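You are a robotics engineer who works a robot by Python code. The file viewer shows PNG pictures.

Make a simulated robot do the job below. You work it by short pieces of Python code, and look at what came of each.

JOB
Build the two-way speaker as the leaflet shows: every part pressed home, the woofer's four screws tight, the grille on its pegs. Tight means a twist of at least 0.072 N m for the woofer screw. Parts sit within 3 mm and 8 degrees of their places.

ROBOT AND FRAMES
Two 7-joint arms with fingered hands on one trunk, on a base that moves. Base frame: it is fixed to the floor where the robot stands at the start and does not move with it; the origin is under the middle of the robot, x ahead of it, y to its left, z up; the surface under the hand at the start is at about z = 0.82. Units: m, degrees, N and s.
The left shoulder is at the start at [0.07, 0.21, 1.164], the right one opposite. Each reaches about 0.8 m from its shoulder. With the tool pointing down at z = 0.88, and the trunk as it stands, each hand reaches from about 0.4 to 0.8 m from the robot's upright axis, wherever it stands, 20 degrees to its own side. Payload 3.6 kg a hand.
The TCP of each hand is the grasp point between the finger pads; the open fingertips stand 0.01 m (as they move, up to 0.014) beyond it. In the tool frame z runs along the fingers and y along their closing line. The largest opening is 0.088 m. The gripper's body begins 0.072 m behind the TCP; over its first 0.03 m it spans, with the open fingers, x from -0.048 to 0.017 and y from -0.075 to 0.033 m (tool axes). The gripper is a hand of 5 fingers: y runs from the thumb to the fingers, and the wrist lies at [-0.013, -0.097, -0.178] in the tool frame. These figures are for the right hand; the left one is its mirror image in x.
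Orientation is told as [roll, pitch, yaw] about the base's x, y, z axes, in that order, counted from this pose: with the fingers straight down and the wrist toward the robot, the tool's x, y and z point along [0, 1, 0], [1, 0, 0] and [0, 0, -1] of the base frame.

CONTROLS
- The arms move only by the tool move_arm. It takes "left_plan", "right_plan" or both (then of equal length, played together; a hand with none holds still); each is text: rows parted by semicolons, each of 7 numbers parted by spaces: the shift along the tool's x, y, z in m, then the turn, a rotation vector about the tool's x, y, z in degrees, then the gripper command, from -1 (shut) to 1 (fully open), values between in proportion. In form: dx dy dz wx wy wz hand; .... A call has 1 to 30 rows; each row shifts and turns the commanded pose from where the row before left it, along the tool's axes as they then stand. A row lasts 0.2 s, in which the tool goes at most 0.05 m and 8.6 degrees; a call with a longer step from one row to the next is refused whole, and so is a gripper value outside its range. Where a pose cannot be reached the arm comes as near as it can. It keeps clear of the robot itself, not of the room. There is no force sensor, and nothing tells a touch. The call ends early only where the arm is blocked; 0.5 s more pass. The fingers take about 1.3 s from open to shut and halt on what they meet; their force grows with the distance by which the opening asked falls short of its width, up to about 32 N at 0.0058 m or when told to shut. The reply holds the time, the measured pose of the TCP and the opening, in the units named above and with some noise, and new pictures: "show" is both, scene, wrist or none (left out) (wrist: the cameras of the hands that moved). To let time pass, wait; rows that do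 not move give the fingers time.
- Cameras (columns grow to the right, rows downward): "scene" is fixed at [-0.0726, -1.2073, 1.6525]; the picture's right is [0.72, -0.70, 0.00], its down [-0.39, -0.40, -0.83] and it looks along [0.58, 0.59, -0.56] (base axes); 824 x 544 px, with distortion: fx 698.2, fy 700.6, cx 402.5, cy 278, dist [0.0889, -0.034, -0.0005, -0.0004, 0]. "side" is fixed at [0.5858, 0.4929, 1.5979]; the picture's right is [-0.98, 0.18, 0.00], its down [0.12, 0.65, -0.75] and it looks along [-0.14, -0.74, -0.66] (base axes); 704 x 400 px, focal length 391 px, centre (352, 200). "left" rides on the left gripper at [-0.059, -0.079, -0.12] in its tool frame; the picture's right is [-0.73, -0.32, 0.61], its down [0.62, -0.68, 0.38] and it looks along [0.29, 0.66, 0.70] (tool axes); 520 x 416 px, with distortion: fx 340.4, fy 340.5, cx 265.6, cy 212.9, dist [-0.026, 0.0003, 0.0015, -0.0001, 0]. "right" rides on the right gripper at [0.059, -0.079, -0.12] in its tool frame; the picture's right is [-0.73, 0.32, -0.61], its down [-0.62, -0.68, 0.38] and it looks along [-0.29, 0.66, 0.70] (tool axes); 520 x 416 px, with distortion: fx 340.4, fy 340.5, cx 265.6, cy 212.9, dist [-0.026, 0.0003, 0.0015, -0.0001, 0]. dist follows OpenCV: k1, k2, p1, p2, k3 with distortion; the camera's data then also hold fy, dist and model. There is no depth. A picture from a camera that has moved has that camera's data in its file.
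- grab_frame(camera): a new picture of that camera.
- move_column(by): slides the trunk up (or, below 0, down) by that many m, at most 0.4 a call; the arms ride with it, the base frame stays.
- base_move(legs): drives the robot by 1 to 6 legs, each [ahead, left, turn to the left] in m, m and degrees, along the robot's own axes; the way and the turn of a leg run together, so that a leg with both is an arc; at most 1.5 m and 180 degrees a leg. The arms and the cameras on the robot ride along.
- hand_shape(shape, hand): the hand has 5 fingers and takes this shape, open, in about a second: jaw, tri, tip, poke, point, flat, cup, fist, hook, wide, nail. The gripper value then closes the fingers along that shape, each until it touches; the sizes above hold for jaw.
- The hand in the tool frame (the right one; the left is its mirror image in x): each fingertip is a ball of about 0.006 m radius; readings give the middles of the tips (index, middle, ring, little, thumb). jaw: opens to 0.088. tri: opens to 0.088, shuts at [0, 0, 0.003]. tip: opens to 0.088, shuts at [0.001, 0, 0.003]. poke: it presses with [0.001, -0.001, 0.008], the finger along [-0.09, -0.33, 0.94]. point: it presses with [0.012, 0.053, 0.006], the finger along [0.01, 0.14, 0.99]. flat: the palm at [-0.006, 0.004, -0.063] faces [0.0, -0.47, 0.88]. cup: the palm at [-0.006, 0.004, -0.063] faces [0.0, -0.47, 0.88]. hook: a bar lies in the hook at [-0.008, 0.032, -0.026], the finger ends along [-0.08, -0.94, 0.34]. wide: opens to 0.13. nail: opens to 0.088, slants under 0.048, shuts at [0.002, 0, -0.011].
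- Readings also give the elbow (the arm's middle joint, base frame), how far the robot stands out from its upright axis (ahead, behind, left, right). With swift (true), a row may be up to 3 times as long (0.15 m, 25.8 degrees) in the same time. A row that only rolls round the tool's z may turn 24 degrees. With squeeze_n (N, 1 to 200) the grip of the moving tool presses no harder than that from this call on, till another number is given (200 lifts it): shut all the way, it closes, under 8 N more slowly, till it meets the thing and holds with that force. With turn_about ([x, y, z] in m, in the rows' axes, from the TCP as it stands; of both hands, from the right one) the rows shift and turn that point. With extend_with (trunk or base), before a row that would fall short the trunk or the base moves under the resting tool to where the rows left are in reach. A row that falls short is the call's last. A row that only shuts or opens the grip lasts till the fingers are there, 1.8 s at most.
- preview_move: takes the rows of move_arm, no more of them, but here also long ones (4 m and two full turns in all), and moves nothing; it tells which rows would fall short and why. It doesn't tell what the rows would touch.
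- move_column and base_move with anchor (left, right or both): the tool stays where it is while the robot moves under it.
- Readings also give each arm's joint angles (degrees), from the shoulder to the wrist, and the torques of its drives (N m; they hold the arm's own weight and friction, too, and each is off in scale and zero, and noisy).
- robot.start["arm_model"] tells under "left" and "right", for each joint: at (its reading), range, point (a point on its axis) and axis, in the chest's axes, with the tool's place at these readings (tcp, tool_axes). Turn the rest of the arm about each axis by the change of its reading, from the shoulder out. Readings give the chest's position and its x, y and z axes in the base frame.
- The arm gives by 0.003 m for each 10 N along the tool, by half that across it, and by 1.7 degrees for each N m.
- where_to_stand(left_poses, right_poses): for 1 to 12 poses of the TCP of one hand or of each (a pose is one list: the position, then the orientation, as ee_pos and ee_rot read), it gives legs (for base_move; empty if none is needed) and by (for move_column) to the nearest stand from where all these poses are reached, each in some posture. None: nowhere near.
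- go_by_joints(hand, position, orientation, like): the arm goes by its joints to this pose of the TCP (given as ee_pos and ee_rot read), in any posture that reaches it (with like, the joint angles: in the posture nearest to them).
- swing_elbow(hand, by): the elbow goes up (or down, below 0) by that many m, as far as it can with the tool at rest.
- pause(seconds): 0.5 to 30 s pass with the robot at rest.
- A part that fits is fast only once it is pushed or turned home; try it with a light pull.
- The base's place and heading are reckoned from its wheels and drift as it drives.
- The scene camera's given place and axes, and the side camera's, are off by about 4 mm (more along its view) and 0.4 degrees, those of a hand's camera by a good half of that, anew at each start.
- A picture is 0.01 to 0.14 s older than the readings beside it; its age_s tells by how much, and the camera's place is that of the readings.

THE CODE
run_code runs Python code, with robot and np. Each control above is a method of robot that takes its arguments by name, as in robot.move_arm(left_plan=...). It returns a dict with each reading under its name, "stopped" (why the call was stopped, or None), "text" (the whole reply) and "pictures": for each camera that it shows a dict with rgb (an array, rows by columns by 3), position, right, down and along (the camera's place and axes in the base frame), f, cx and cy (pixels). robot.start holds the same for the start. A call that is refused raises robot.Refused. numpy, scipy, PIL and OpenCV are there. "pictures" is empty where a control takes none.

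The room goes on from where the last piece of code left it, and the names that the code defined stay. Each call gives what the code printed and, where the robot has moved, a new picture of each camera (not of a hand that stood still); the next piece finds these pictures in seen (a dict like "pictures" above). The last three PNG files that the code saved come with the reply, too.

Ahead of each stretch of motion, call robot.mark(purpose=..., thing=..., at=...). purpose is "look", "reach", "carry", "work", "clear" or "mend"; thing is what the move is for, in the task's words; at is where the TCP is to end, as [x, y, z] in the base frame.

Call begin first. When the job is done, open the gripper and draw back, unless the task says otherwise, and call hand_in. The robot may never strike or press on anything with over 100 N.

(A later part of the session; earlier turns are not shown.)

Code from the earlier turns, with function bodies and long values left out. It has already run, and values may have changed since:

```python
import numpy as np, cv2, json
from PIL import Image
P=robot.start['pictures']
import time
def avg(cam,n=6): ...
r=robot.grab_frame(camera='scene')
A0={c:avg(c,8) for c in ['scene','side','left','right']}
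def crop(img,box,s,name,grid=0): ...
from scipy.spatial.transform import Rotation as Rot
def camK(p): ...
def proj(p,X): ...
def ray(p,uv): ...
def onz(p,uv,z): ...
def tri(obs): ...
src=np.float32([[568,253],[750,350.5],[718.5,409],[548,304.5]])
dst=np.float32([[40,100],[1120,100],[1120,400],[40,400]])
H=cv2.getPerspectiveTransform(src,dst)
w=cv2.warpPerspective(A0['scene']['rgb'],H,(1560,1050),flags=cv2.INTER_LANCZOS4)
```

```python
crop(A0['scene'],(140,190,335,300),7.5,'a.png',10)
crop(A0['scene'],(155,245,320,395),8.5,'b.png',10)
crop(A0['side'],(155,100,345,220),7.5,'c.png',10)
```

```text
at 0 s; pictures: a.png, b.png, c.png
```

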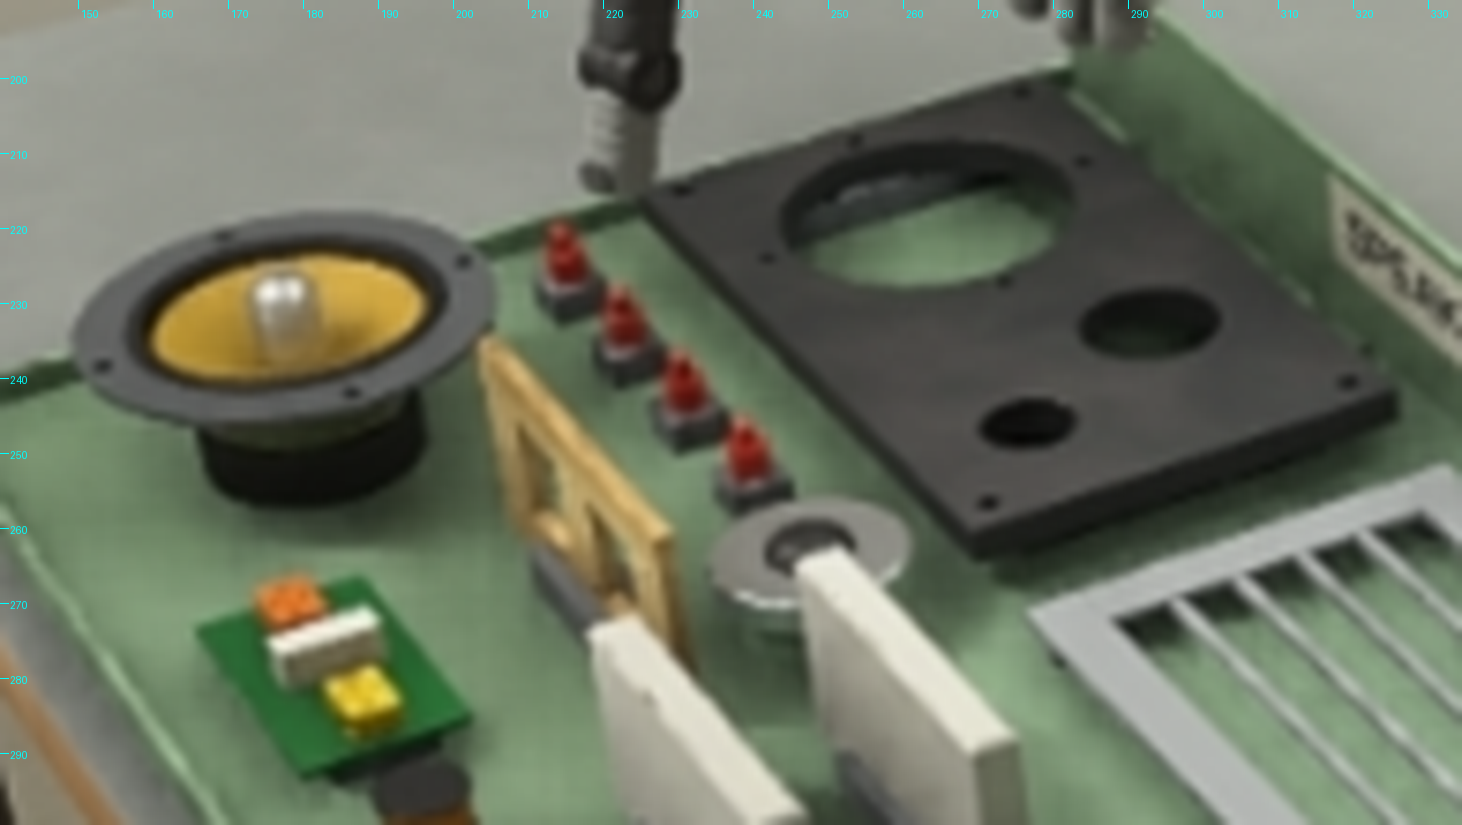

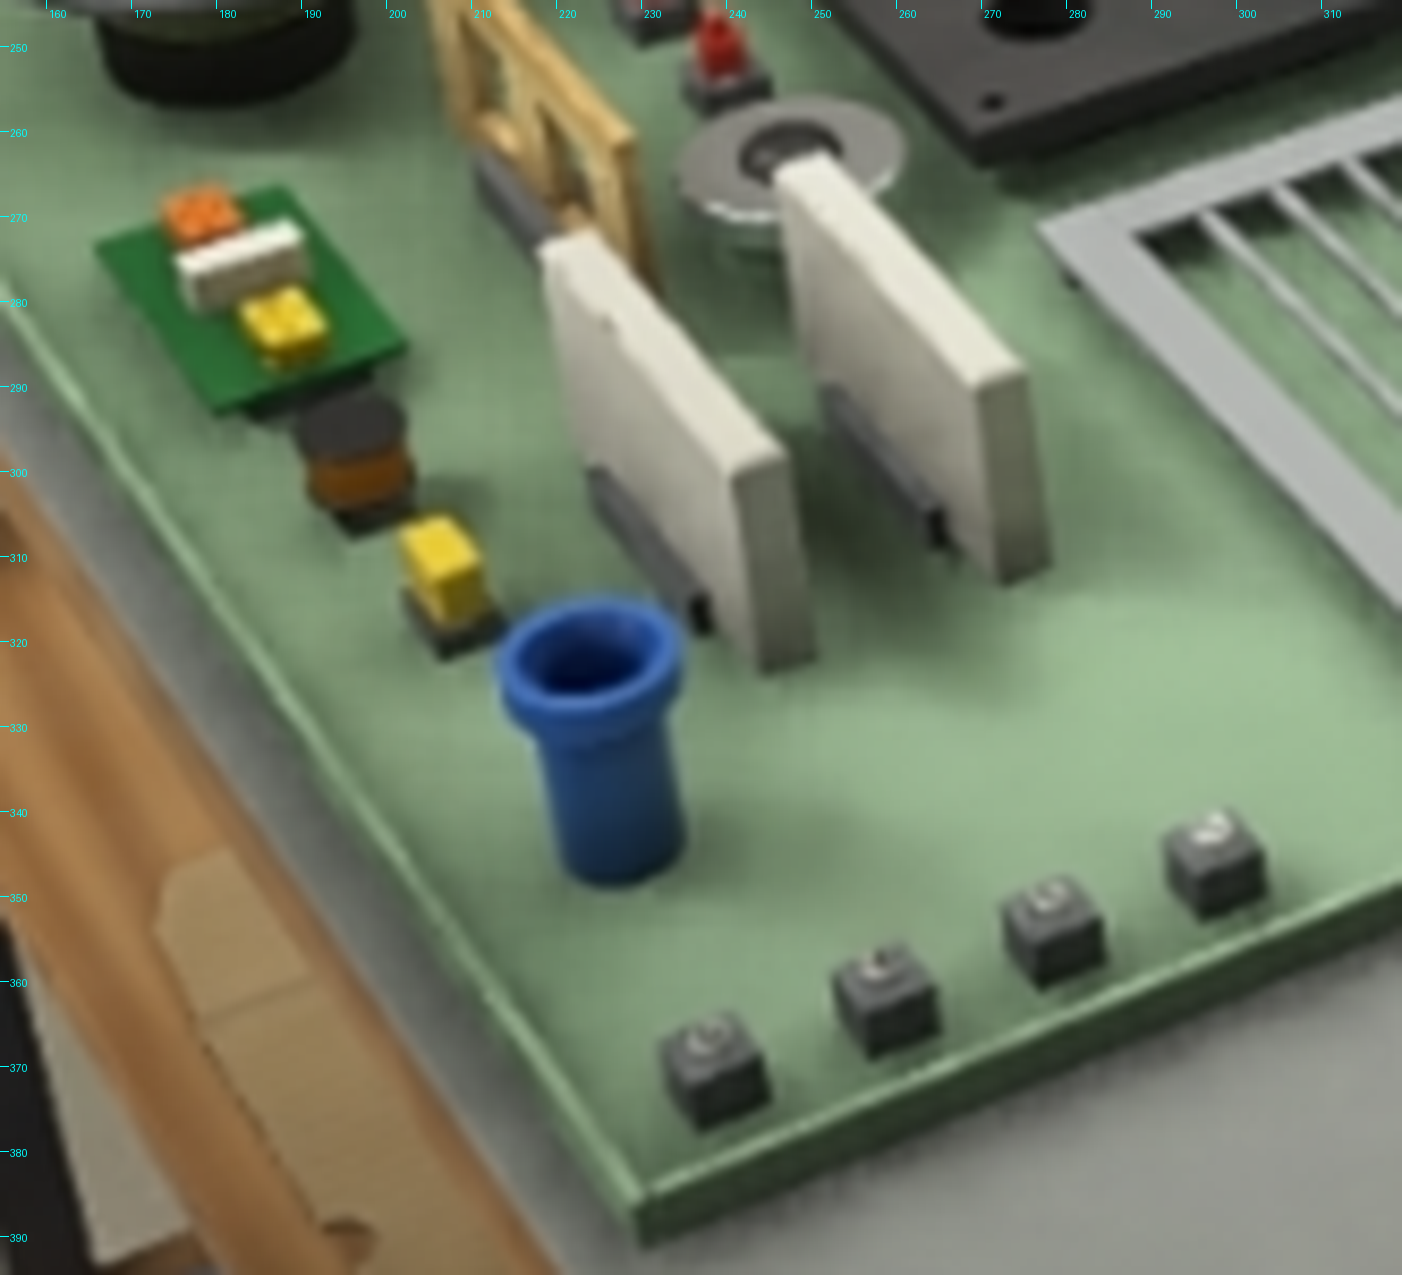

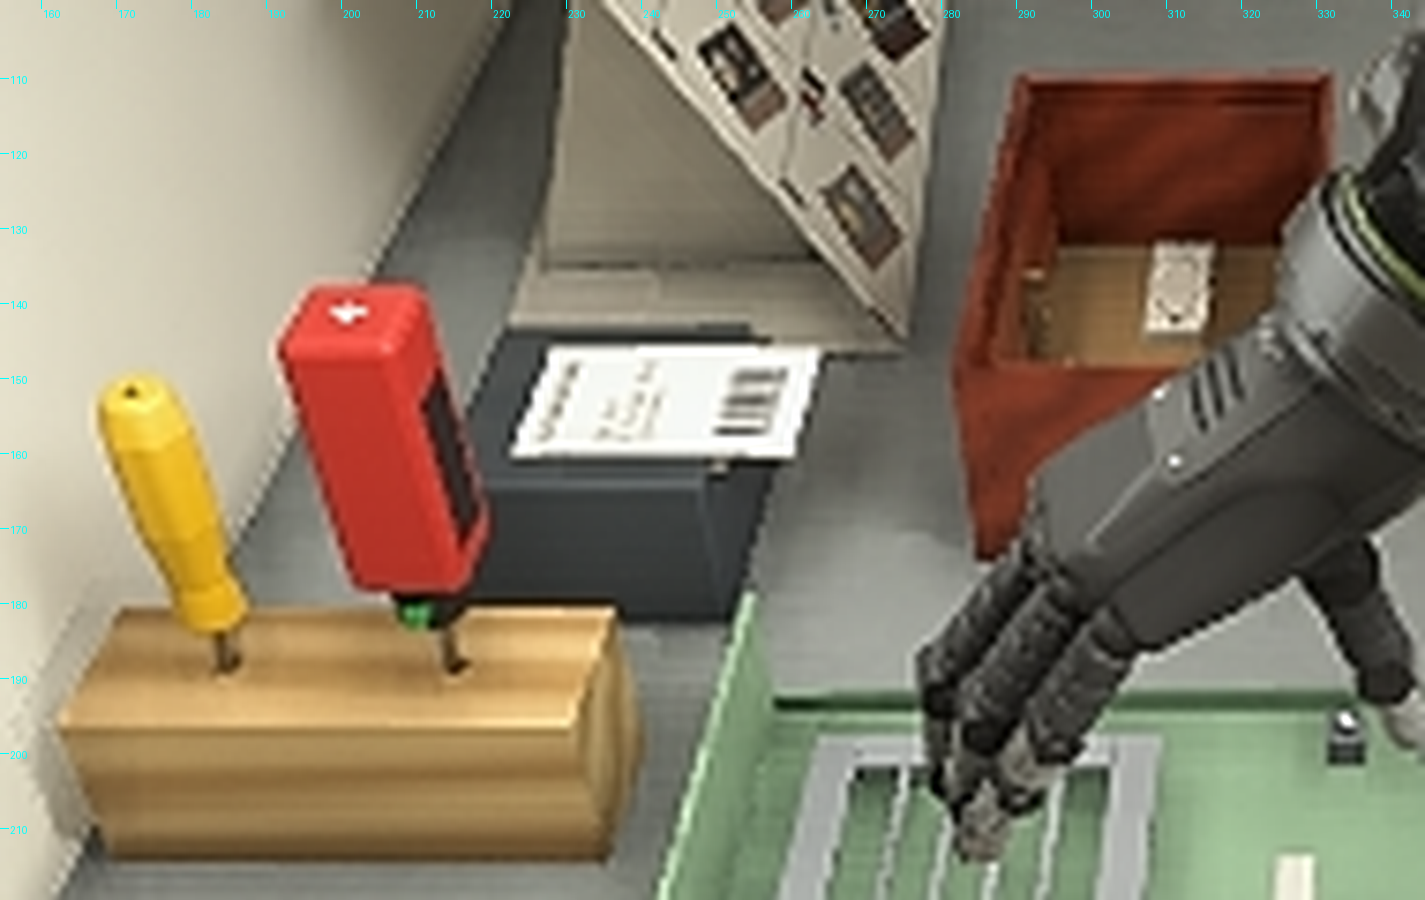

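```python
OBS=[]  # (point name, view name, uv)
VIEWS={'scene0':A0['scene'],'side0':A0['side'],'left0':A0['left'],'right0':A0['right']}
for k,v in VIEWS.items(): v['cam']=k[:-1]
def add(view,box,s,d):
    for n,(X,Y) in d.items():
        OBS[:]=[o for o in OBS if not(o[0]==n and o[1]==view)]
        OBS.append((n,view,np.array([box[0]+X/s-.5,box[1]+Y/s-.5])))
add('scene0',(140,190),7.5,dict(bp_pp=(1022,91),bp_mp=(682,190),bp_pm=(1347,382),bp_mm=(989,503),bs_py=(855,140),bs_px=(1083,162),bs_mx=(768,258),bs_my=(1004,282),
   b_tw=(1150,323),b_port=(1028,423),w_py=(226,236),w_px=(463,261),w_mx=(102,366),w_my=(351,393),g_pp=(1447,464),g_mp=(1026,612),
   xo_mp=(195,630),xo_pp=(360,575),xo_pm=(472,714),xo_mm=(303,775),tw=(812,551),br_p=(488,340),br_m=(663,532),bc_mm=(975,535),bc_pm=(1398,392),bc_mp=(640,197),
   xo_or=(290,597),xo_ye=(362,692),peg1=(561,226),peg2=(621,291),peg3=(680,356),peg4=(745,425)))
add('scene0',(155,245),8.5,dict(s1=(1212,828),s2=(1048,893),s3=(879,963),s4=(708,1033),port=(591,650),cap=(440,542),coil=(351,425),
   padA_p=(802,163),padA_m=(1001,377),padB_p=(568,242),padB_m=(759,462),tray_mm=(640,1197)))
add('scene0',(330,300),7,dict(c_pp=(577,90),c_mp=(54,313),c_pm=(1252,682),c_mm=(689,979),cb_mm=(677,1309),cb_pm=(1213,1003),cb_mp=(76,622),sock1=(704,832),g_pm=(437,33),g_mm=(22,207),
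   so_pp=(734,785),so_mp=(636,838)))
add('scene0',(395,170),7,dict(drv=(323,126),yel=(545,141),hole_r=(303,611),hole_y=(535,526),blk_mp=(83,612),blk_mm=(224,727),blk_pm=(743,528),blk_pp=(597,427),lab_mp=(271,941),lab_mm=(458,1098),lab_pm=(803,935),lab_pp=(612,795)))
add('side0',(195,185),6.5,dict(bp_pp=(217,1104),bp_mp=(594,1102),bp_pm=(350,546),bp_mm=(662,546),bs_py=(404,1104),bs_px=(268,947),bs_mx=(597,945),bs_my=(460,804),
   b_tw=(410,691),b_port=(577,617),w_py=(1036,1086),w_px=(869,921),w_mx=(1203,926),w_my=(1036,777),g_pp=(352,488),g_mp=(701,488),g_pm=(448,86),g_mm=(746,86),
   xo_mp=(1215,762),xo_pp=(1079,762),xo_pm=(1073,568),xo_mm=(1201,568),tw=(806,545),br_p=(933,710),br_m=(936,423),bc_mm=(693,528),bc_pm=(328,528),bc_mp=(629,1137),
   xo_or=(1146,706),xo_ye=(1140,584),peg1=(733,1075),peg2=(744,941),peg3=(753,821),peg4=(763,706),
   s1=(907,76),s2=(991,76),s3=(1072,76),s4=(1156,76),port=(1134,137),cap=(1141,351),coil=(1146,458),padA_p=(851,385),padA_m=(863,189),padB_p=(1004,385),padB_m=(1004,189),tray_mm=(1216,48)))
add('side0',(155,100),7.5,dict(drv=(348,313),yel=(131,391),hole_r=(456,666),hole_y=(229,662),blk_mp=(570,727),blk_mm=(615,608),blk_pm=(122,610),blk_pp=(57,727),
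   lab_mp=(795,458),lab_mm=(823,347),lab_pm=(549,347),lab_pp=(510,458),c_pp=(953,372),c_pm=(1016,74),c_mm=(1334,74),so_pp=(1146,332),so_mp=(1206,332),sock1=(1177,321)))
add('left0',(260,100),4.5,dict(bp_pp=(188,694),bp_mp=(288,1029),bp_pm=(801,358),bp_mm=(1035,706),bs_py=(235,850),bs_px=(325,636),bs_mx=(438,945),bs_my=(535,703),w_px=(497,1284),
   b_tw=(651,558),b_port=(850,671),g_pp=(929,280),br_p=(797,1272),bc_mm=(1107,727),bc_pm=(819,313),bc_mp=(272,1072)))
add('right0',(0,0),2.8,dict(bp_pm=(201,175),g_pp=(264,241),g_mp=(33,333),g_pm=(554,550),g_mm=(395,697),s1=(290,803),s2=(219,869),s3=(139,942),s4=(47,1027),drv=(852,234),c_pp=(755,720),c_pm=(1040,1027),
   hole_r=(685,387),blk_mp=(605,379),blk_mm=(680,467),b_tw=(55,96),bc_pm=(230,187),lab_mp=(749,627),tray_mm=(40,1147),padA_m=(121,540)))
from scipy.optimize import least_squares
CAL={c:np.zeros(6) for c in ['scene','side','left','right']}
def corr(p,d=None):
    d=CAL[p['cam']] if d is None else d
    K,ds,R,c=camK(p)
    q=dict(p); R2=Rot.from_rotvec(d[3:]).as_matrix()@R
    q['position']=c+R.T@d[:3]; q['right'],q['down'],q['along']=R2
    return q
def ba(verbose=True):
    names=sorted({o[0] for o in OBS if sum(1 for q in OBS if q[0]==o[0])>1})
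    X0=np.array([tri([(corr(VIEWS[v]),uv) for n2,v,uv in OBS if n2==n])[0] for n in names])
    cams=list(CAL); idx={n:i for i,n in enumerate(names)}
    byv={}
    for n,v,uv in OBS:
        if n in idx: byv.setdefault(v,[]).append((idx[n],uv))
    def f(x):
        X=x[24:].reshape(-1,3); r=[]
        for v,l in byv.items():
            p=VIEWS[v]; ci=cams.index(p['cam'])
            q=corr(p,x[ci*6:ci*6+6])
            r.append(((proj(q,X[[i for i,_ in l]])-np.array([u for _,u in l]))/0.35).ravel())
        for ci,c in enumerate(cams):
            s=1 if c in('scene','side') else .6
            r.append(x[ci*6:ci*6+6]/(s*np.array([.003,.003,.006,.005,.005,.005])))
        return np.concatenate(r)
    x0=np.r_[np.concatenate([CAL[c] for c in cams]),X0.ravel()]
    s=least_squares(f,x0,loss='soft_l1',x_scale=.003)
    for ci,c in enumerate(cams): CAL[c]=s.x[ci*6:ci*6+6]
    PT={n:s.x[24:].reshape(-1,3)[i] for n,i in idx.items()}
    if verbose:
        for c in cams: print(c,CAL[c][:3]*1000,np.degrees(CAL[c][3:]))
        for n in names:
            print(n,PT[n],[ (v,tuple(np.round(proj(corr(VIEWS[v]),PT[n])[0]-uv,1))) for n2,v,uv in OBS if n2==n and np.abs(proj(corr(VIEWS[v]),PT[n])[0]-uv).max()>.6])
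    return PT
PT=ba()
```

```text
scene [-0.2728  0.6283  0.0146] [ 0.3827 -0.1159 -0.0179]
side [ 1.5275 -0.0769  2.237 ] [-0.0142 -0.0873  0.2164]
left [-0.7391 -0.4709  2.0553] [0.0367 0.2177 0.1475]
right [ 0.1419  0.2653 -0.1524] [ 0.1475 -0.0387 -0.1239]
b_port [ 0.6372 -0.0915  0.8509] []
b_tw [ 0.6967 -0.0707  0.8503] []
bc_mm [ 0.5928 -0.1268  0.8487] []
bc_mp [0.634  0.105  0.8485] [('side0', (np.float64(-0.9), np.float64(0.0)))]
bc_pm [ 0.7272 -0.1499  0.8496] []
blk_mm [ 0.7497 -0.4343  0.8926] []
blk_mp [ 0.7627 -0.3665  0.8934] []
blk_pm [ 0.9356 -0.4682  0.8918] []
blk_pp [ 0.9482 -0.4007  0.8923] []
bp_mm [ 0.6048 -0.1182  0.8508] []
bp_mp [0.6417 0.0936 0.8512] []
bp_pm [ 0.7184 -0.1379  0.8514] []
bp_pp [0.7555 0.0738 0.8517] []
br_m [ 0.5007 -0.1248  0.891 ] []
br_p [ 0.5227 -0.0029  0.8889] [('side0', (np.float64(-0.7), np.float64(0.1)))]
bs_mx [0.6377 0.0409 0.8511] []
bs_my [ 0.6805 -0.0202  0.851 ] []
bs_px [0.7416 0.0228 0.8513] []
bs_py [0.6989 0.0838 0.8511] []
c_mm [ 0.4242 -0.7504  0.9221] []
c_pm [ 0.5703 -0.7753  0.9209] []
c_pp [ 0.6125 -0.5312  0.9223] []
cap [ 0.4096 -0.1827  0.8511] []
coil [ 0.4195 -0.1285  0.8504] []
drv [ 0.8078 -0.4112  1.0479] []
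g_mm [ 0.5483 -0.3853  0.8382] [('scene0', (np.float64(-0.8), np.float64(0.1)))]
g_mp [ 0.5892 -0.155   0.8382] []
g_pm [ 0.6811 -0.408   0.8393] []
g_pp [ 0.7211 -0.1784  0.8393] []
hole_r [ 0.8077 -0.4094  0.8932] []
hole_y [ 0.8903 -0.4263  0.8935] []
lab_mm [ 0.6671 -0.5949  0.8979] []
lab_mp [ 0.6813 -0.5172  0.8976] []
lab_pm [ 0.781  -0.6128  0.8989] []
lab_pp [ 0.7945 -0.5364  0.898 ] []
padA_m [ 0.5108 -0.258   0.8859] [('scene0', (np.float64(-0.1), np.float64(-0.8)))]
padA_p [ 0.5286 -0.1548  0.8846] []
padB_m [ 0.4534 -0.2494  0.8854] []
padB_p [ 0.4718 -0.1449  0.8842] []
peg1 [0.5996 0.0943 0.855 ] []
peg2 [0.5918 0.0492 0.8543] []
peg3 [0.5842 0.0056 0.8539] []
peg4 [ 0.5762 -0.0397  0.8537] []
port [ 0.3937 -0.2758  0.881 ] []
s1 [ 0.4761 -0.3752  0.8434] []
s2 [ 0.4385 -0.3686  0.8436] []
s3 [ 0.4015 -0.3617  0.8431] []
s4 [ 0.364  -0.3549  0.8429] []
so_mp [ 0.4997 -0.6634  0.8428] []
so_pp [ 0.5272 -0.6678  0.8432] []
sock1 [ 0.5116 -0.6734  0.8436] []
tray_mm [ 0.3326 -0.3787  0.835 ] [('side0', (np.float64(-0.7), np.float64(-0.0)))]
tw [ 0.553  -0.1077  0.8531] []
w_mx [0.4485 0.082  0.8743] []
w_my [0.4902 0.0197 0.8751] []
w_px [0.5516 0.0626 0.8757] []
w_py [0.5102 0.1245 0.8745] []
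xo_mm [ 0.4082 -0.0837  0.837 ] []
xo_mp [ 0.4229 -0.0007  0.8363] []
xo_or [ 0.4431 -0.0201  0.8472] []
xo_pm [ 0.4547 -0.0911  0.8379] []
xo_pp [ 0.4692 -0.0085  0.8369] []
xo_ye [ 0.4337 -0.0732  0.8463] []
yel [ 0.8888 -0.4218  1.0185] []
at 0 s; pictures: none, as the robot has not moved
```

```python
TH=np.degrees(np.mean([np.arctan2(-(PT['bp_mp']-PT['bp_mm'])[0],(PT['bp_mp']-PT['bp_mm'])[1]),np.arctan2(-(PT['bp_pp']-PT['bp_pm'])[0],(PT['bp_pp']-PT['bp_pm'])[1])]))
print('table yaw',TH)
RT=Rot.from_euler('z',TH,degrees=True).as_matrix()
def T2B(p): return np.array(p,float)@RT.T
def B2T(p): return np.array(p,float)@RT
for n in PT: print(n,B2T(PT[n]),end=' | ')
print()
AM=robot.start['arm_model']
R0=np.array([[0,1,0],[1,0,0],[0,0,-1.]]).T
def rpy2R(rpy): return Rot.from_euler('xyz',rpy,degrees=True).as_matrix()@R0
def R2rpy(R): return Rot.from_matrix(R@R0.T).as_euler('xyz',degrees=True)
def rodr(a,t):
    K=np.array([[0,-a[2],a[1]],[a[2],0,-a[0]],[-a[1],a[0],0]])
    return np.eye(3)+np.sin(t)*K+(1-np.cos(t))*K@K
AMN={h:dict(at=np.array(AM[h]['at']),rng=np.array(AM[h]['range']),pt=np.array(AM[h]['point']),ax=np.array(AM[h]['axis'])/np.linalg.norm(AM[h]['axis'],axis=1,keepdims=True),tcp=np.array(AM[h]['tcp']),R=Rot.from_matrix(np.array(AM[h]['tool_axes']).T).as_matrix()) for h in AM}
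def fk(h,q):
    m=AMN[h]; R=np.eye(3); t=np.zeros(3); pts=[];axs=[]
    for i in range(7):
        pts.append(R@m['pt'][i]+t); axs.append(R@m['ax'][i])
        Ri=rodr(m['ax'][i],np.radians(q[i]-m['at'][i])); ti=m['pt'][i]-Ri@m['pt'][i]
        t=R@ti+t; R=R@Ri
    return R@m['tcp']+t,R@m['R'],np.array(pts),np.array(axs)
def ik(h,p,R,q0,it=60,mar=2):
    m=AMN[h]; q=np.array(q0,float); lo=m['rng'][:,0]+mar; hi=m['rng'][:,1]-mar; mid=(lo+hi)/2; half=(hi-lo)/2
    for k in range(it):
        P,Rr,pts,axs=fk(h,q)
        e=np.r_[p-P,0.2*Rot.from_matrix(R@Rr.T).as_rotvec()]
        J=np.r_[np.cross(axs,P-pts).T,0.2*axs.T]
        free=np.ones(7)
        for _ in range(3):
            Jf=J*free
            Ji=Jf.T@np.linalg.inv(Jf@Jf.T+1e-4*np.eye(6))
            g=-((q-mid)/half)**7*0.15*(k<it-10)
            dq=Ji@e+(np.eye(7)-Ji@Jf)@(g*free)
            bad=((q<=lo+1e-6)&(dq<0))|((q>=hi-1e-6)&(dq>0))
            if not bad.any(): break
            free[bad]=0
        dq=np.degrees(dq); dq*=min(1,20/(np.abs(dq).max()+1e-9))
        q=np.clip(q+dq,lo,hi)
    P,Rr,pts,axs=fk(h,q)
    err=np.linalg.norm(p-P)+0.2*np.linalg.norm(Rot.from_matrix(R@Rr.T).as_rotvec())
    return q,err,pts
print(fk('right',AM['right']['at'])[:2])
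for h in AM:
    pts=AMN[h]['pt']; print(np.linalg.norm(np.diff(pts,axis=0),axis=1))
sc=corr(VIEWS['scene0']); sd=corr(VIEWS['side0'])
print('table edge',B2T(onz(sd,[(388,195),(408,380),(381,135)],0.82)),B2T(onz(sc,[(100,218),(318,543)],0.82)))
print('far bench edge',B2T(onz(sd,[(400,127),(500,127)],0.82)))
for z in (0.15,0.2,0.25,0.3):
    print(z,onz(sd,[(415,370),(440,327),(500,318)],z).round(3).tolist(),onz(sc,[(90,478),(125,495),(160,543),(0,515)],z).round(3).tolist())
crop(A0['side'],(340,0,704,400),3.4,'a.png',20)
crop(A0['scene'],(0,200,340,544),3.4,'b.png',20)
```

```text
table yaw -9.90504637199176
b_port [0.6434 0.0195 0.8509] | b_tw [0.6985 0.0502 0.8503] | bc_mm [ 0.6058 -0.0229  0.8487] | bc_mp [0.6064 0.2125 0.8485] | bc_pm [ 0.7421 -0.0226  0.8496] | blk_mm [ 0.8132 -0.2988  0.8926] | blk_mp [ 0.8144 -0.2298  0.8934] | blk_pm [ 1.0021 -0.3003  0.8918] | blk_pp [ 1.003  -0.2316  0.8923] | bp_mm [ 0.6162 -0.0124  0.8508] | bp_mp [0.616  0.2026 0.8512] | bp_pm [ 0.7314 -0.0123  0.8514] | bp_pp [0.7315 0.2027 0.8517] | br_m [ 0.5147 -0.0368  0.891 ] | br_p [0.5154 0.0871 0.8889] | bs_mx [0.6211 0.15   0.8511] | bs_my [0.6738 0.0971 0.851 ] | bs_px [0.7266 0.1501 0.8513] | bs_py [0.674  0.2028 0.8511] | c_mm [ 0.547  -0.6662  0.9221] | c_pm [ 0.6952 -0.6657  0.9209] | c_pp [ 0.6948 -0.4179  0.9223] | cap [ 0.4349 -0.1095  0.8511] | coil [ 0.4353 -0.0544  0.8504] | drv [ 0.8665 -0.2661  1.0479] | g_mm [ 0.6064 -0.2852  0.8382] | g_mp [ 0.607  -0.0514  0.8382] | g_pm [ 0.7412 -0.2847  0.8393] | g_pp [ 0.741  -0.0517  0.8393] | hole_r [ 0.8661 -0.2644  0.8932] | hole_y [ 0.9504 -0.2668  0.8935] | lab_mm [ 0.7595 -0.4713  0.8979] | lab_mp [ 0.7601 -0.3923  0.8976] | lab_pm [ 0.8748 -0.4693  0.8989] | lab_pp [ 0.8749 -0.3918  0.898 ] | padA_m [ 0.5476 -0.1663  0.8859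] | padA_p [ 0.5473 -0.0615  0.8846] | padB_m [ 0.4896 -0.1676  0.8854] | padB_p [ 0.4897 -0.0616  0.8842] | peg1 [0.5744 0.196  0.855 ] | peg2 [0.5745 0.1503 0.8543] | peg3 [0.5745 0.106  0.8539] | peg4 [0.5745 0.0601 0.8537] | port [ 0.4352 -0.204   0.881 ] | s1 [ 0.5336 -0.2877  0.8434] | s2 [ 0.4953 -0.2877  0.8436] | s3 [ 0.4577 -0.2872  0.8431] | s4 [ 0.4196 -0.287   0.8429] | so_mp [ 0.6064 -0.5676  0.8428] | so_pp [ 0.6342 -0.5672  0.8432] | sock1 [ 0.6198 -0.5753  0.8436] | tray_mm [ 0.3928 -0.3158  0.835 ] | tw [ 0.5633 -0.011   0.8531] | w_mx [0.4277 0.1579 0.8743] | w_my [0.4795 0.1038 0.8751] | w_px [0.5326 0.1566 0.8757] | w_py [0.4811 0.2104 0.8745] | xo_mm [ 0.4165 -0.0122  0.837 ] | xo_mp [0.4167 0.0721 0.8363] | xo_or [0.44   0.0564 0.8472] | xo_pm [ 0.4636 -0.0116  0.8379] | xo_pp [0.4637 0.0724 0.8369] | xo_ye [0.4398 0.0025 0.8463] | yel [ 0.9481 -0.2626  1.0185] | 
(array([ 0.4013, -0.4011,  0.0069]), array([[ 0.    ,  1.    ,  0.0037],
       [ 1.    ,  0.    , -0.0018],
       [-0.0018,  0.0037, -1.    ]]))
[0.0679 0.0921 0.2167 0.0976 0.1981 0.055 ]
[0.068  0.092  0.2167 0.0976 0.198  0.055 ]
table edge [[ 0.3701 -0.3188  0.82  ]
 [ 0.3742  0.2419  0.82  ]
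 [ 0.3695 -0.6601  0.82  ]] [[ 0.3763  0.4129  0.82  ]
 [ 0.3742 -0.6547  0.82  ]]
far bench edge [[ 0.2932 -0.7168  0.82  ]
 [-0.0896 -0.7159  0.82  ]]
0.15 [[0.224, -0.131, 0.15], [0.07, -0.285, 0.15], [-0.192, -0.279, 0.15]] [[0.219, 0.272, 0.15], [0.258, 0.155, 0.15], [0.252, -0.038, 0.15], [0.015, 0.317, 0.15]]
0.2 [[0.236, -0.11, 0.2], [0.087, -0.258, 0.2], [-0.165, -0.253, 0.2]] [[0.209, 0.222, 0.2], [0.247, 0.11, 0.2], [0.241, -0.077, 0.2], [0.012, 0.266, 0.2]]
0.25 [[0.249, -0.088, 0.25], [0.105, -0.231, 0.25], [-0.138, -0.226, 0.25]] [[0.199, 0.173, 0.25], [0.236, 0.064, 0.25], [0.23, -0.116, 0.25], [0.009, 0.215, 0.25]]
0.3 [[0.261, -0.067, 0.3], [0.123, -0.204, 0.3], [-0.111, -0.199, 0.3]] [[0.19, 0.124, 0.3], [0.225, 0.019, 0.3], [0.22, -0.155, 0.3], [0.007, 0.165, 0.3]]
at 0 s; pictures: a.png, b.png
```

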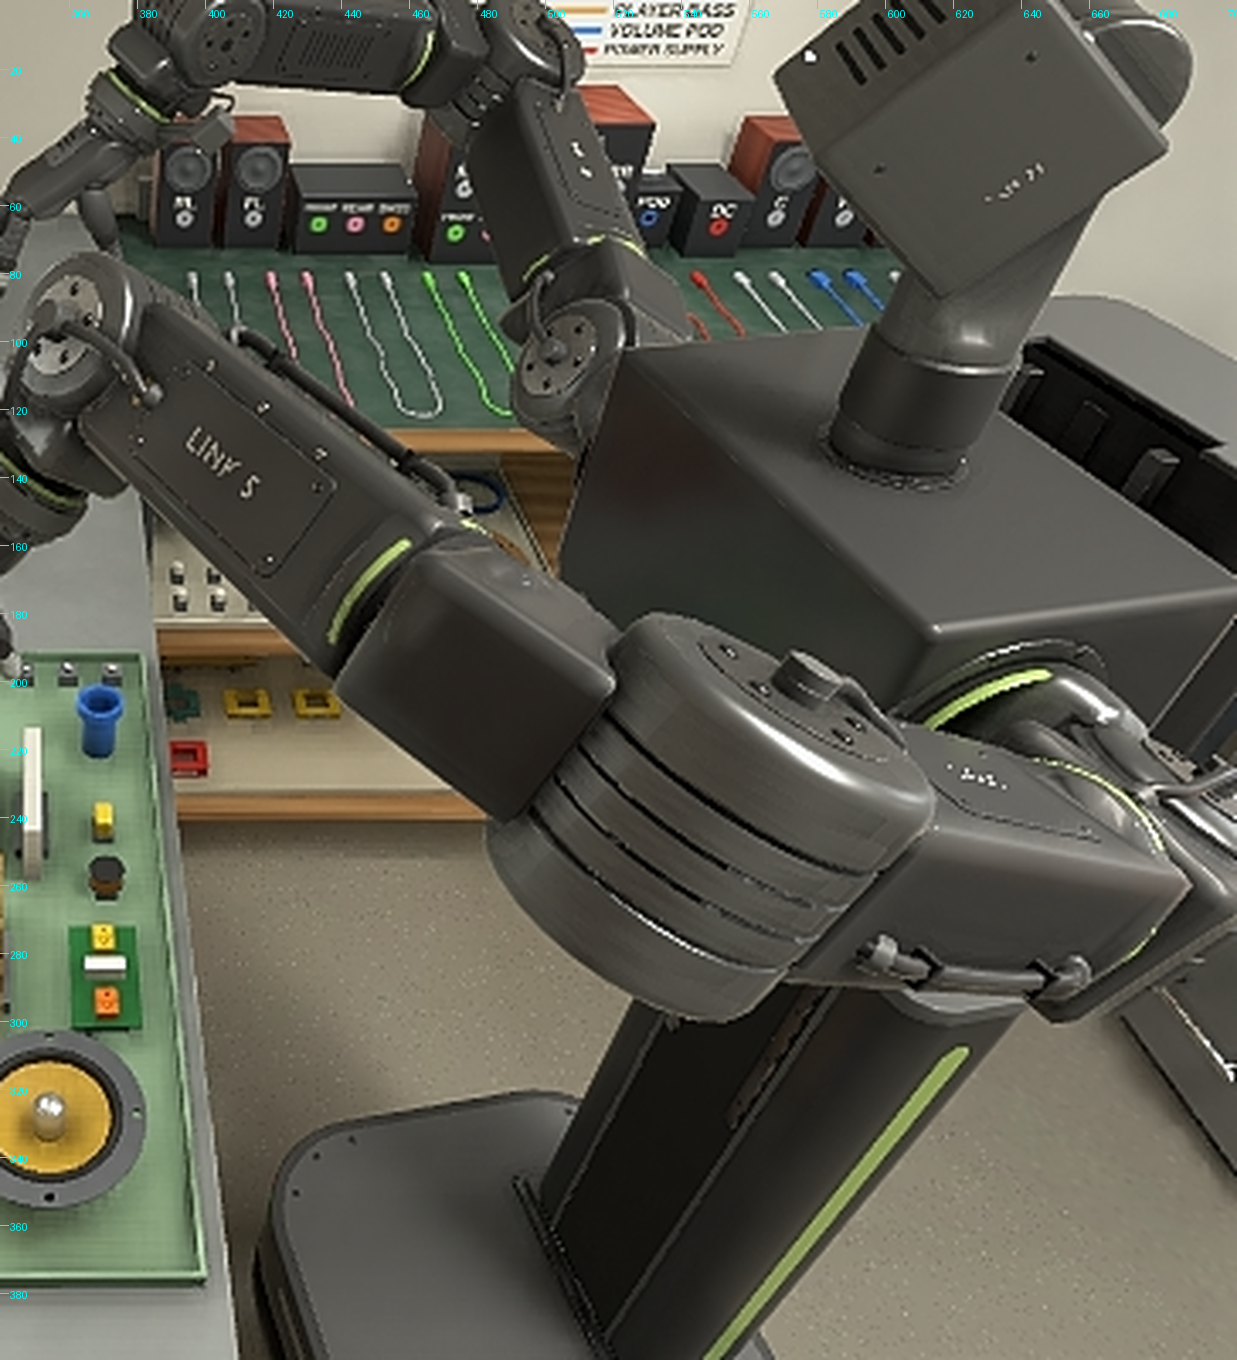

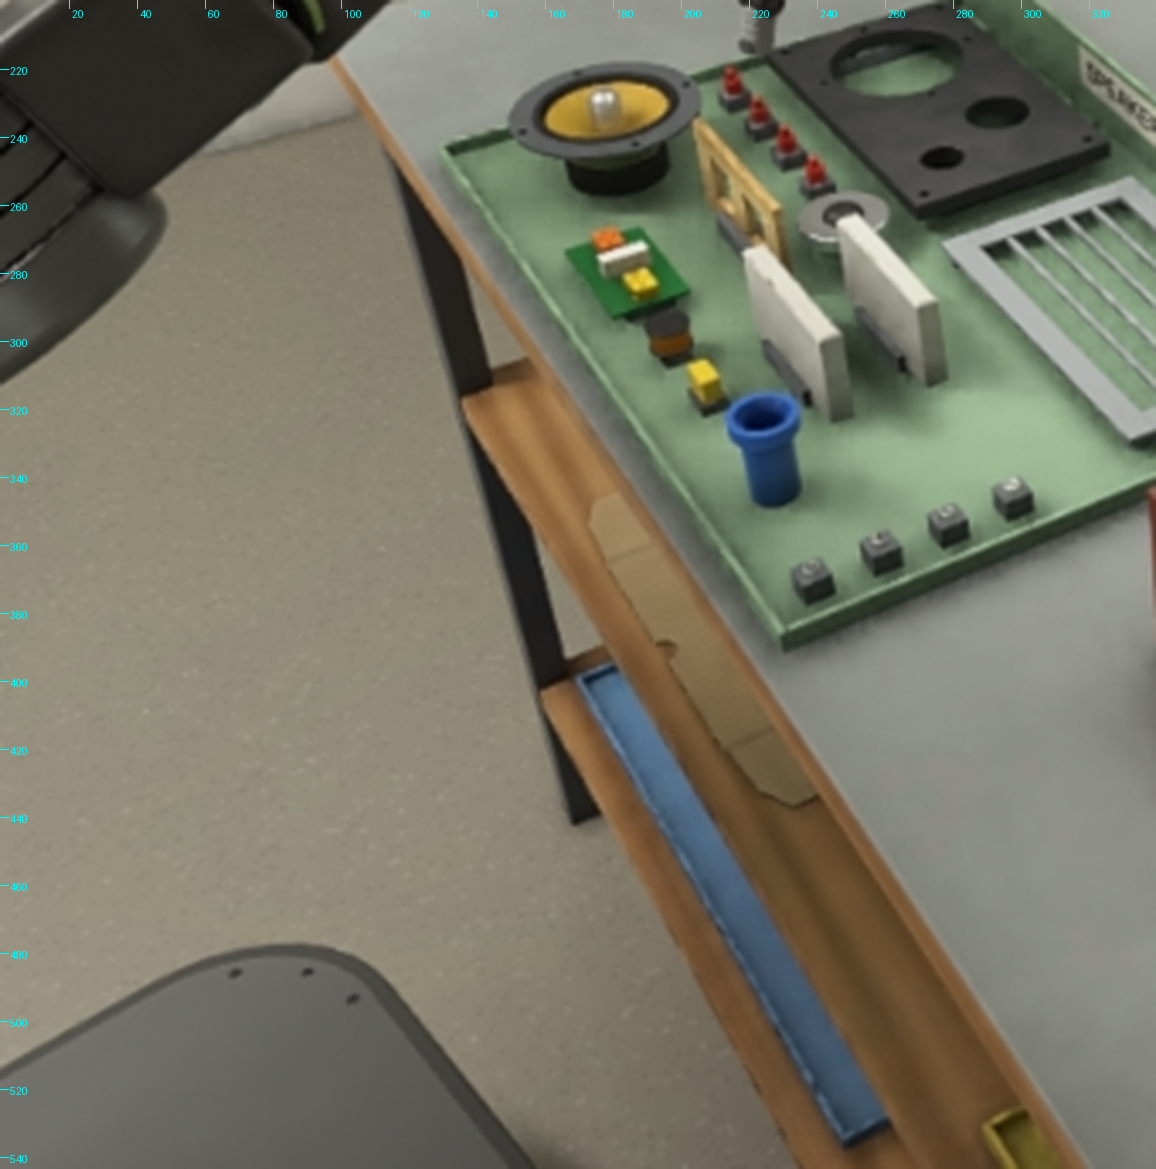

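```python
crop(A0['side'],(0,0,260,260),4,'a.png',20)
crop(A0['scene'],(360,0,824,200),3,'b.png',20)
def tray_uz(p,uv):
    c,v=ray(p,uv); return B2T(c),B2T(v)
def line_uz(a,b):
    (c1,v1),(c2,v2)=a,b
    v1=v1.mean(0);v2=v2.mean(0)
    t=np.linalg.solve(np.array([[v1[0],-v2[0]],[v1[2],-v2[2]]]),[c2[0]-c1[0],c2[2]-c1[2]])
    return c1+t[0]*v1
print('shelf lower front edge',line_uz(tray_uz(sc,[(824,148)]),tray_uz(sd,[(0,205)])))
print('lamp',tri([(sc,(500,50)),(sd,(55,155))]))
for z in (1.3,1.35,1.4): print(B2T(onz(sc,(642,397),z)))
def pose_T(p,yaw,pitch=0,roll=0):
    return T2B(p),Rot.from_euler('z',TH,degrees=True).as_matrix()@rpy2R([roll,pitch,yaw])
rng=np.random.default_rng(0)
def reach(h,stand,p,R,n=4):
    # stand: u,v,heading(rel table),chest z
    Rb=Rot.from_euler('z',TH+stand[2],degrees=True).as_matrix(); o=T2B([stand[0],stand[1],stand[3]])
    pc=Rb.T@(p-o); Rc=Rb.T@R
    best=None
    for q0 in [[60,50,-40,80,70,-50,30],[40,80,-20,90,90,-60,20],[90,30,-80,70,80,-70,70],[40,20,0,60,0,-20,0]][:n]:
        q,e,pts=ik(h,pc,Rc,q0,it=40)
        if best is None or e<best[1]: best=(q,e)
        if e<.002: break
    return best
t0=time.time()
tasks=dict(board=[.44,.03,.85],cap=[.435,-.11,.845],padA=[.547,-.114,.875],woof=[.48,.157,.88],peg1=[.574,.196,.85],baffle=[.674,.095,.85],grille=[.674,-.168,.84],s4=[.42,-.287,1.03],
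  capIn=[.62,-.632,.865],padIn=[.67,-.485,.885],bafIn=[.62,-.54,.92],pegIn=[.678,-.65,.93],scr=[.673,-.487,1.1],drv=[.866,-.265,1.02])
for h,st in (('right',(.08,-.05,0,1.164)),('right',(.08,-.15,0,1.164)),('left',(.08,-.40,0,1.164))):
    print(h,st)
    for n,p in tasks.items():
        s=''
        for yaw in (-90,-60,-30,0,30,60,90):
            q,e=reach(h,st,*pose_T(p,yaw),n=2)
            s+=' %4d:%3d'%(yaw,e*1000)
        print('  %-7s'%n,s)
print(time.time()-t0)
```

```text
shelf lower front edge [ 0.7529 -0.9378  1.3983]
lamp (array([ 1.0856, -0.281 ,  1.173 ]), [array([-12.3,  21. ]), array([-20.6, -18.4])])
[ 0.4833 -0.9964  1.3   ]
[ 0.4339 -1.0256  1.35  ]
[ 0.3846 -1.0548  1.4   ]
right (0.08, -0.05, 0, 1.164)
  board     -90: 52  -60: 20  -30:  0    0:  0   30:  0   60:  0   90:  0
  cap       -90: 37  -60: 26  -30:  0    0:  0   30:  0   60:  0   90:  0
  padA      -90:  0  -60:  0  -30:  0    0:  0   30:  0   60:  0   90:  0
  woof      -90:121  -60: 97  -30: 57    0:  2   30:  0   60:  0   90:  0
  peg1      -90:163  -60:129  -30: 78    0: 23   30:  0   60:  0   90:  0
  baffle    -90:121  -60: 75  -30: 20    0:  0   30:  0   60:  0   90: 16
  grille    -90:  6  -60:  0  -30:  0    0:  0   30:  0   60:  0   90:  0
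  s4        -90: 21  -60: 27  -30: 62    0: 64   30: 31   60:  0   90:  0
  capIn     -90:  0  -60:  0  -30:  0    0:  0   30:  0   60: 46   90: 89
  padIn     -90:  0  -60:  0  -30:  0    0:  0   30:  0   60:  0   90: 40
  bafIn     -90:  0  -60:  0  -30:  0    0:  0   30:  0   60:  0   90: 39
  pegIn     -90:  0  -60:  0  -30:  0    0:  0   30: 50   60: 92   90:133
  scr       -90: 45  -60:  0  -30:  0    0:  0   30:  0   60: 12   90: 77
  drv       -90:119  -60: 65  -30: 36    0: 27   30: 46   60: 96   90:144
right (0.08, -0.15, 0, 1.164)
  board     -90:109  -60: 84  -30: 51    0:  2   30:  0   60:  0   90:  0
  cap       -90: 43  -60:  9  -30:  0    0:  0   30:  0   60:  0   90:  0
  padA      -90: 15  -60:  0  -30:  0    0:  0   30:  0   60:  0   90:  0
  woof      -90:200  -60:175  -30:132    0: 76   30: 68   60:  0   90:  1
  peg1      -90:256  -60:229  -30:181    0:203   30:141   60:121   90:120
  baffle    -90:207  -60:163  -30:134    0: 82   30: 39   60: 39   90:146
  grille    -90: 61  -60:  0  -30:  0    0:  0   30:  0   60:  0   90:  0
  s4        -90:  0  -60:  0  -30: 33    0: 59   30: 49   60: 10   90:  0
  capIn     -90:  0  -60:  0  -30:  0    0:  0   30:  0   60:  0   90: 33
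  padIn     -90:  0  -60:  0  -30:  0    0:  0   30:  0   60:  0   90:  0
  bafIn     -90:  0  -60:  0  -30:  0    0:  0   30:  0   60:  0   90:  0
  pegIn     -90:  0  -60:  0  -30:  0    0:  0   30:  0   60: 25   90: 77
  scr       -90: 53  -60:  0  -30:  0    0:  0   30:  0   60:  0   90: 38
  drv       -90:140  -60: 83  -30: 46    0: 29   30: 49   60: 90   90:133
left (0.08, -0.4, 0, 1.164)
  board     -90:  0  -60:  0  -30:  0    0:  0   30:  0   60:  1   90:  0
  cap       -90:  0  -60:  0  -30:  0    0:  0   30:  4   60: 39   90: 41
  padA      -90:  0  -60:  0  -30:  0    0:  0   30:  0   60:  0   90:  2
  woof      -90: 21  -60:  0  -30:  0    0:  0   30:  0   60:  0   90:  0
  peg1      -90: 72  -60: 28  -30:  0    0:  0   30:  0   60:  0   90:  0
  baffle    -90: 73  -60: 30  -30:  0    0:  0   30:  0   60:  0   90:  0
  grille    -90:  0  -60:  0  -30:  0    0:  0   30:  0   60:  0   90:  0
  s4        -90:  0  -60: 10  -30: 46    0: 49   30: 17   60:  0   90:  0
  capIn     -90: 15  -60:  0  -30:  0    0: 55   30: 75   60:128   90:166
  padIn     -90:  0  -60:  0  -30:  0    0:  0   30:  0   60: 33   90: 95
  bafIn     -90:  0  -60:  0  -30:  0    0:  0   30:  2   60: 58   90:100
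  pegIn     -90: 64  -60: 37  -30: 40    0: 93   30:116   60:159   90:201
  scr       -90:  0  -60:  0  -30:  0    0:  0   30:  0   60: 53   90:110
  drv       -90:133  -60: 89  -30: 48    0: 27   30: 46   60: 79   90:136
9.979995489120483
at 0 s; pictures: a.png, b.png
```

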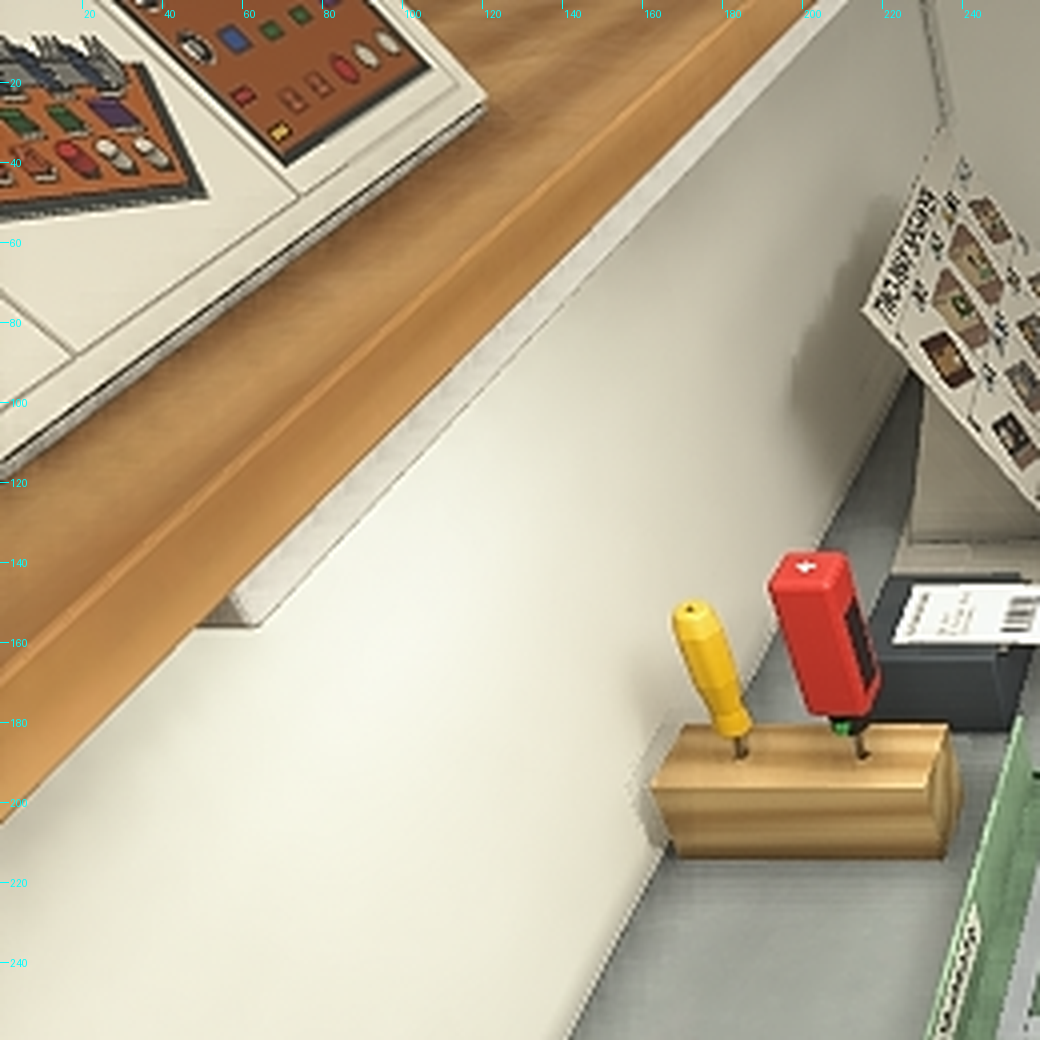

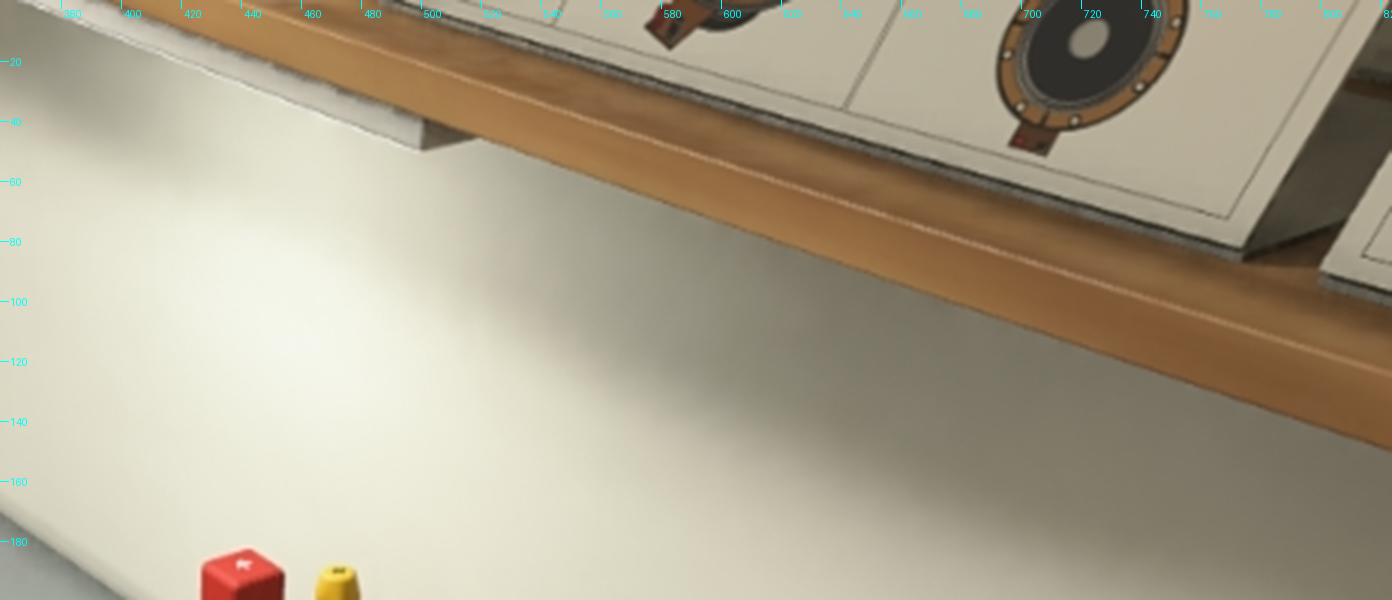

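```python
ps=[robot.grab_frame(camera='left')['pictures']['left'] for i in range(5)]
print(np.array([np.r_[p['position'],p['along']] for p in ps]))
print('leg foot',B2T(onz(sc,(168,441),0.0)), 'shelf corners', [B2T(onz(sc,(159,403),z)) for z in (.12,.16,.2)])
print('wing shelves',[B2T(onz(sd,(430,240),z)) for z in (.1,.15,.2)])
tasks=[('board',[.44,.03,.85],0),('cap',[.435,-.11,.845],0),('capUp',[.435,-.11,.93],0),('brace',[.515,.025,.88],30),('woof',[.48,.157,.88],0),('peg1',[.574,.196,.85],30),('baffle',[.674,.095,.85],0),('baffleUp',[.674,.095,.92],0),
  ('capIn',[.62,-.632,.865],0),('capInUp',[.62,-.632,.96],0),('braceIn',[.62,-.545,.96],-90),('bafIn',[.62,-.54,.96],0),('pegIn',[.678,-.65,.96],-40),('scr',[.673,-.487,1.12],-20),('s4',[.42,-.287,1.04],-20),('drv',[.866,-.265,1.06],0)]
for hd in (0,-15,-30,-45,-60):
    a=np.radians(abs(hd)); ext=.18*(np.cos(a)+np.sin(a))+.09
    for z in (1.12,1.2):
        st=(.35-ext,-.69+ext,hd,z)
        print(np.round(st,3),' '.join('%s:%d'%(n,reach('left',st,*pose_T(p,y),n=3)[1]*1000) for n,p,y in tasks))
```

```text
[[ 0.4735 -0.0793  1.2708  0.6543  0.2918 -0.6976]
 [ 0.4735 -0.0793  1.2708  0.6543  0.2918 -0.6976]
 [ 0.4735 -0.0793  1.2708  0.6543  0.2918 -0.6976]
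 [ 0.4735 -0.0793  1.2708  0.6543  0.2918 -0.6976]
 [ 0.4735 -0.0793  1.2708  0.6543  0.2918 -0.6976]]
leg foot [0.4018 0.4652 0.    ] shelf corners [array([0.4113, 0.5095, 0.12  ]), array([0.4041, 0.4648, 0.16  ]), array([0.3969, 0.4201, 0.2   ])]
wing shelves [array([ 0.0678, -0.7969,  0.1   ]), array([ 0.0819, -0.7508,  0.15  ]), array([ 0.096 , -0.7046,  0.2   ])]
[ 0.08 -0.42  0.    1.12] board:0 cap:10 capUp:30 brace:0 woof:0 peg1:0 baffle:0 baffleUp:0 capIn:1 capInUp:0 braceIn:0 bafIn:0 pegIn:7 scr:0 s4:37 drv:35
[ 0.08 -0.42  0.    1.2 ] board:0 cap:0 capUp:12 brace:0 woof:0 peg1:0 baffle:0 baffleUp:0 capIn:13 capInUp:0 braceIn:0 bafIn:0 pegIn:10 scr:0 s4:61 drv:27
[  0.04  -0.38 -15.     1.12] board:0 cap:29 capUp:48 brace:0 woof:0 peg1:0 baffle:0 baffleUp:0 capIn:0 capInUp:0 braceIn:0 bafIn:0 pegIn:0 scr:0 s4:44 drv:25
[  0.04  -0.38 -15.     1.2 ] board:0 cap:0 capUp:31 brace:0 woof:0 peg1:0 baffle:0 baffleUp:0 capIn:0 capInUp:0 braceIn:0 bafIn:0 pegIn:0 scr:0 s4:69 drv:15
[  0.014  -0.354 -30.      1.12 ] board:0 cap:39 capUp:58 brace:0 woof:0 peg1:0 baffle:0 baffleUp:0 capIn:0 capInUp:0 braceIn:0 bafIn:0 pegIn:0 scr:0 s4:63 drv:3
[  0.014  -0.354 -30.      1.2  ] board:0 cap:0 capUp:41 brace:0 woof:0 peg1:0 baffle:0 baffleUp:0 capIn:0 capInUp:0 braceIn:0 bafIn:0 pegIn:0 scr:0 s4:90 drv:0
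[  0.005  -0.345 -45.      1.12 ] board:0 cap:31 capUp:82 brace:0 woof:0 peg1:0 baffle:0 baffleUp:0 capIn:0 capInUp:0 braceIn:0 bafIn:0 pegIn:0 scr:0 s4:88 drv:0
[  0.005  -0.345 -45.      1.2  ] board:0 cap:0 capUp:33 brace:0 woof:0 peg1:0 baffle:0 baffleUp:0 capIn:0 capInUp:0 braceIn:0 bafIn:0 pegIn:0 scr:0 s4:118 drv:0
[  0.014  -0.354 -60.      1.12 ] board:0 cap:0 capUp:90 brace:18 woof:5 peg1:0 baffle:0 baffleUp:0 capIn:0 capInUp:0 braceIn:0 bafIn:29 pegIn:0 scr:0 s4:109 drv:0
[  0.014  -0.354 -60.      1.2  ] board:29 cap:0 capUp:2 brace:0 woof:20 peg1:0 baffle:0 baffleUp:0 capIn:0 capInUp:0 braceIn:0 bafIn:0 pegIn:0 scr:0 s4:134 drv:0
at 0 s; pictures: none, as the robot has not moved
```

```python
robot.mark(purpose='reach',thing='crossover board (stand between the parts tray and the cabinet)',at=[0.545,-0.545,1.15])
r=robot.base_move(legs=[[0.04,-0.43,-9.7]])
print(r['text'])
ST=r
```

```text
time_s: 3.4
left_ee_pos: [0.546, -0.5463, 1.1507]
left_ee_rot: [0.3, 0.1, -9.5]
left_width: 0.0878
left_shape: jaw
left_fingertips: [[-0.0049, 0.0491, 0.0017], [0.0089, 0.0505, 0.0032], [0.0227, 0.05, -0.0002], [0.0354, 0.0477, -0.016], [0.0, -0.0497, 0.0013]]
left_joint angles: [118.4, 15.0, -96.7, 87.8, 81.9, -80.9, 74.0]
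left_joint torques: [18.12, 1.79, 4.27, -1.52, -0.49, 0.26, 0.09]
left_elbow: [0.383, -0.2315, 1.3043]
right_ee_pos: [0.3351, -0.9009, 1.1673]
right_ee_rot: [0.1, 0.1, -9.5]
right_width: 0.0878
right_shape: jaw
right_fingertips: [[0.0047, 0.0492, 0.0017], [-0.0092, 0.05, 0.0032], [-0.0234, 0.0505, 0.0], [-0.0352, 0.0481, -0.016], [0.0, -0.05, 0.0009]]
right_joint angles: [32.3, 111.6, -9.4, 116.8, 103.9, -68.0, 23.3]
right_joint torques: [3.32, 9.23, 5.72, -2.04, -0.13, 0.44, 0.07]
right_elbow: [-0.0466, -0.9304, 1.2732]
trunk travel left (down, up): [-0.7, 0.24]
robot x, y, heading: [0.0031, -0.4337, -9.6]
stands out: [0.618, 0.267, 0.322, 0.573]
chest position: [0.0053, -0.4369, 1.1644]
chest axes: [[0.9861, -0.1659, -0.0021], [0.1659, 0.9861, 0.0023], [0.0017, -0.0026, 1.0]]
at 3 s; pictures: scene, right, left, side
```

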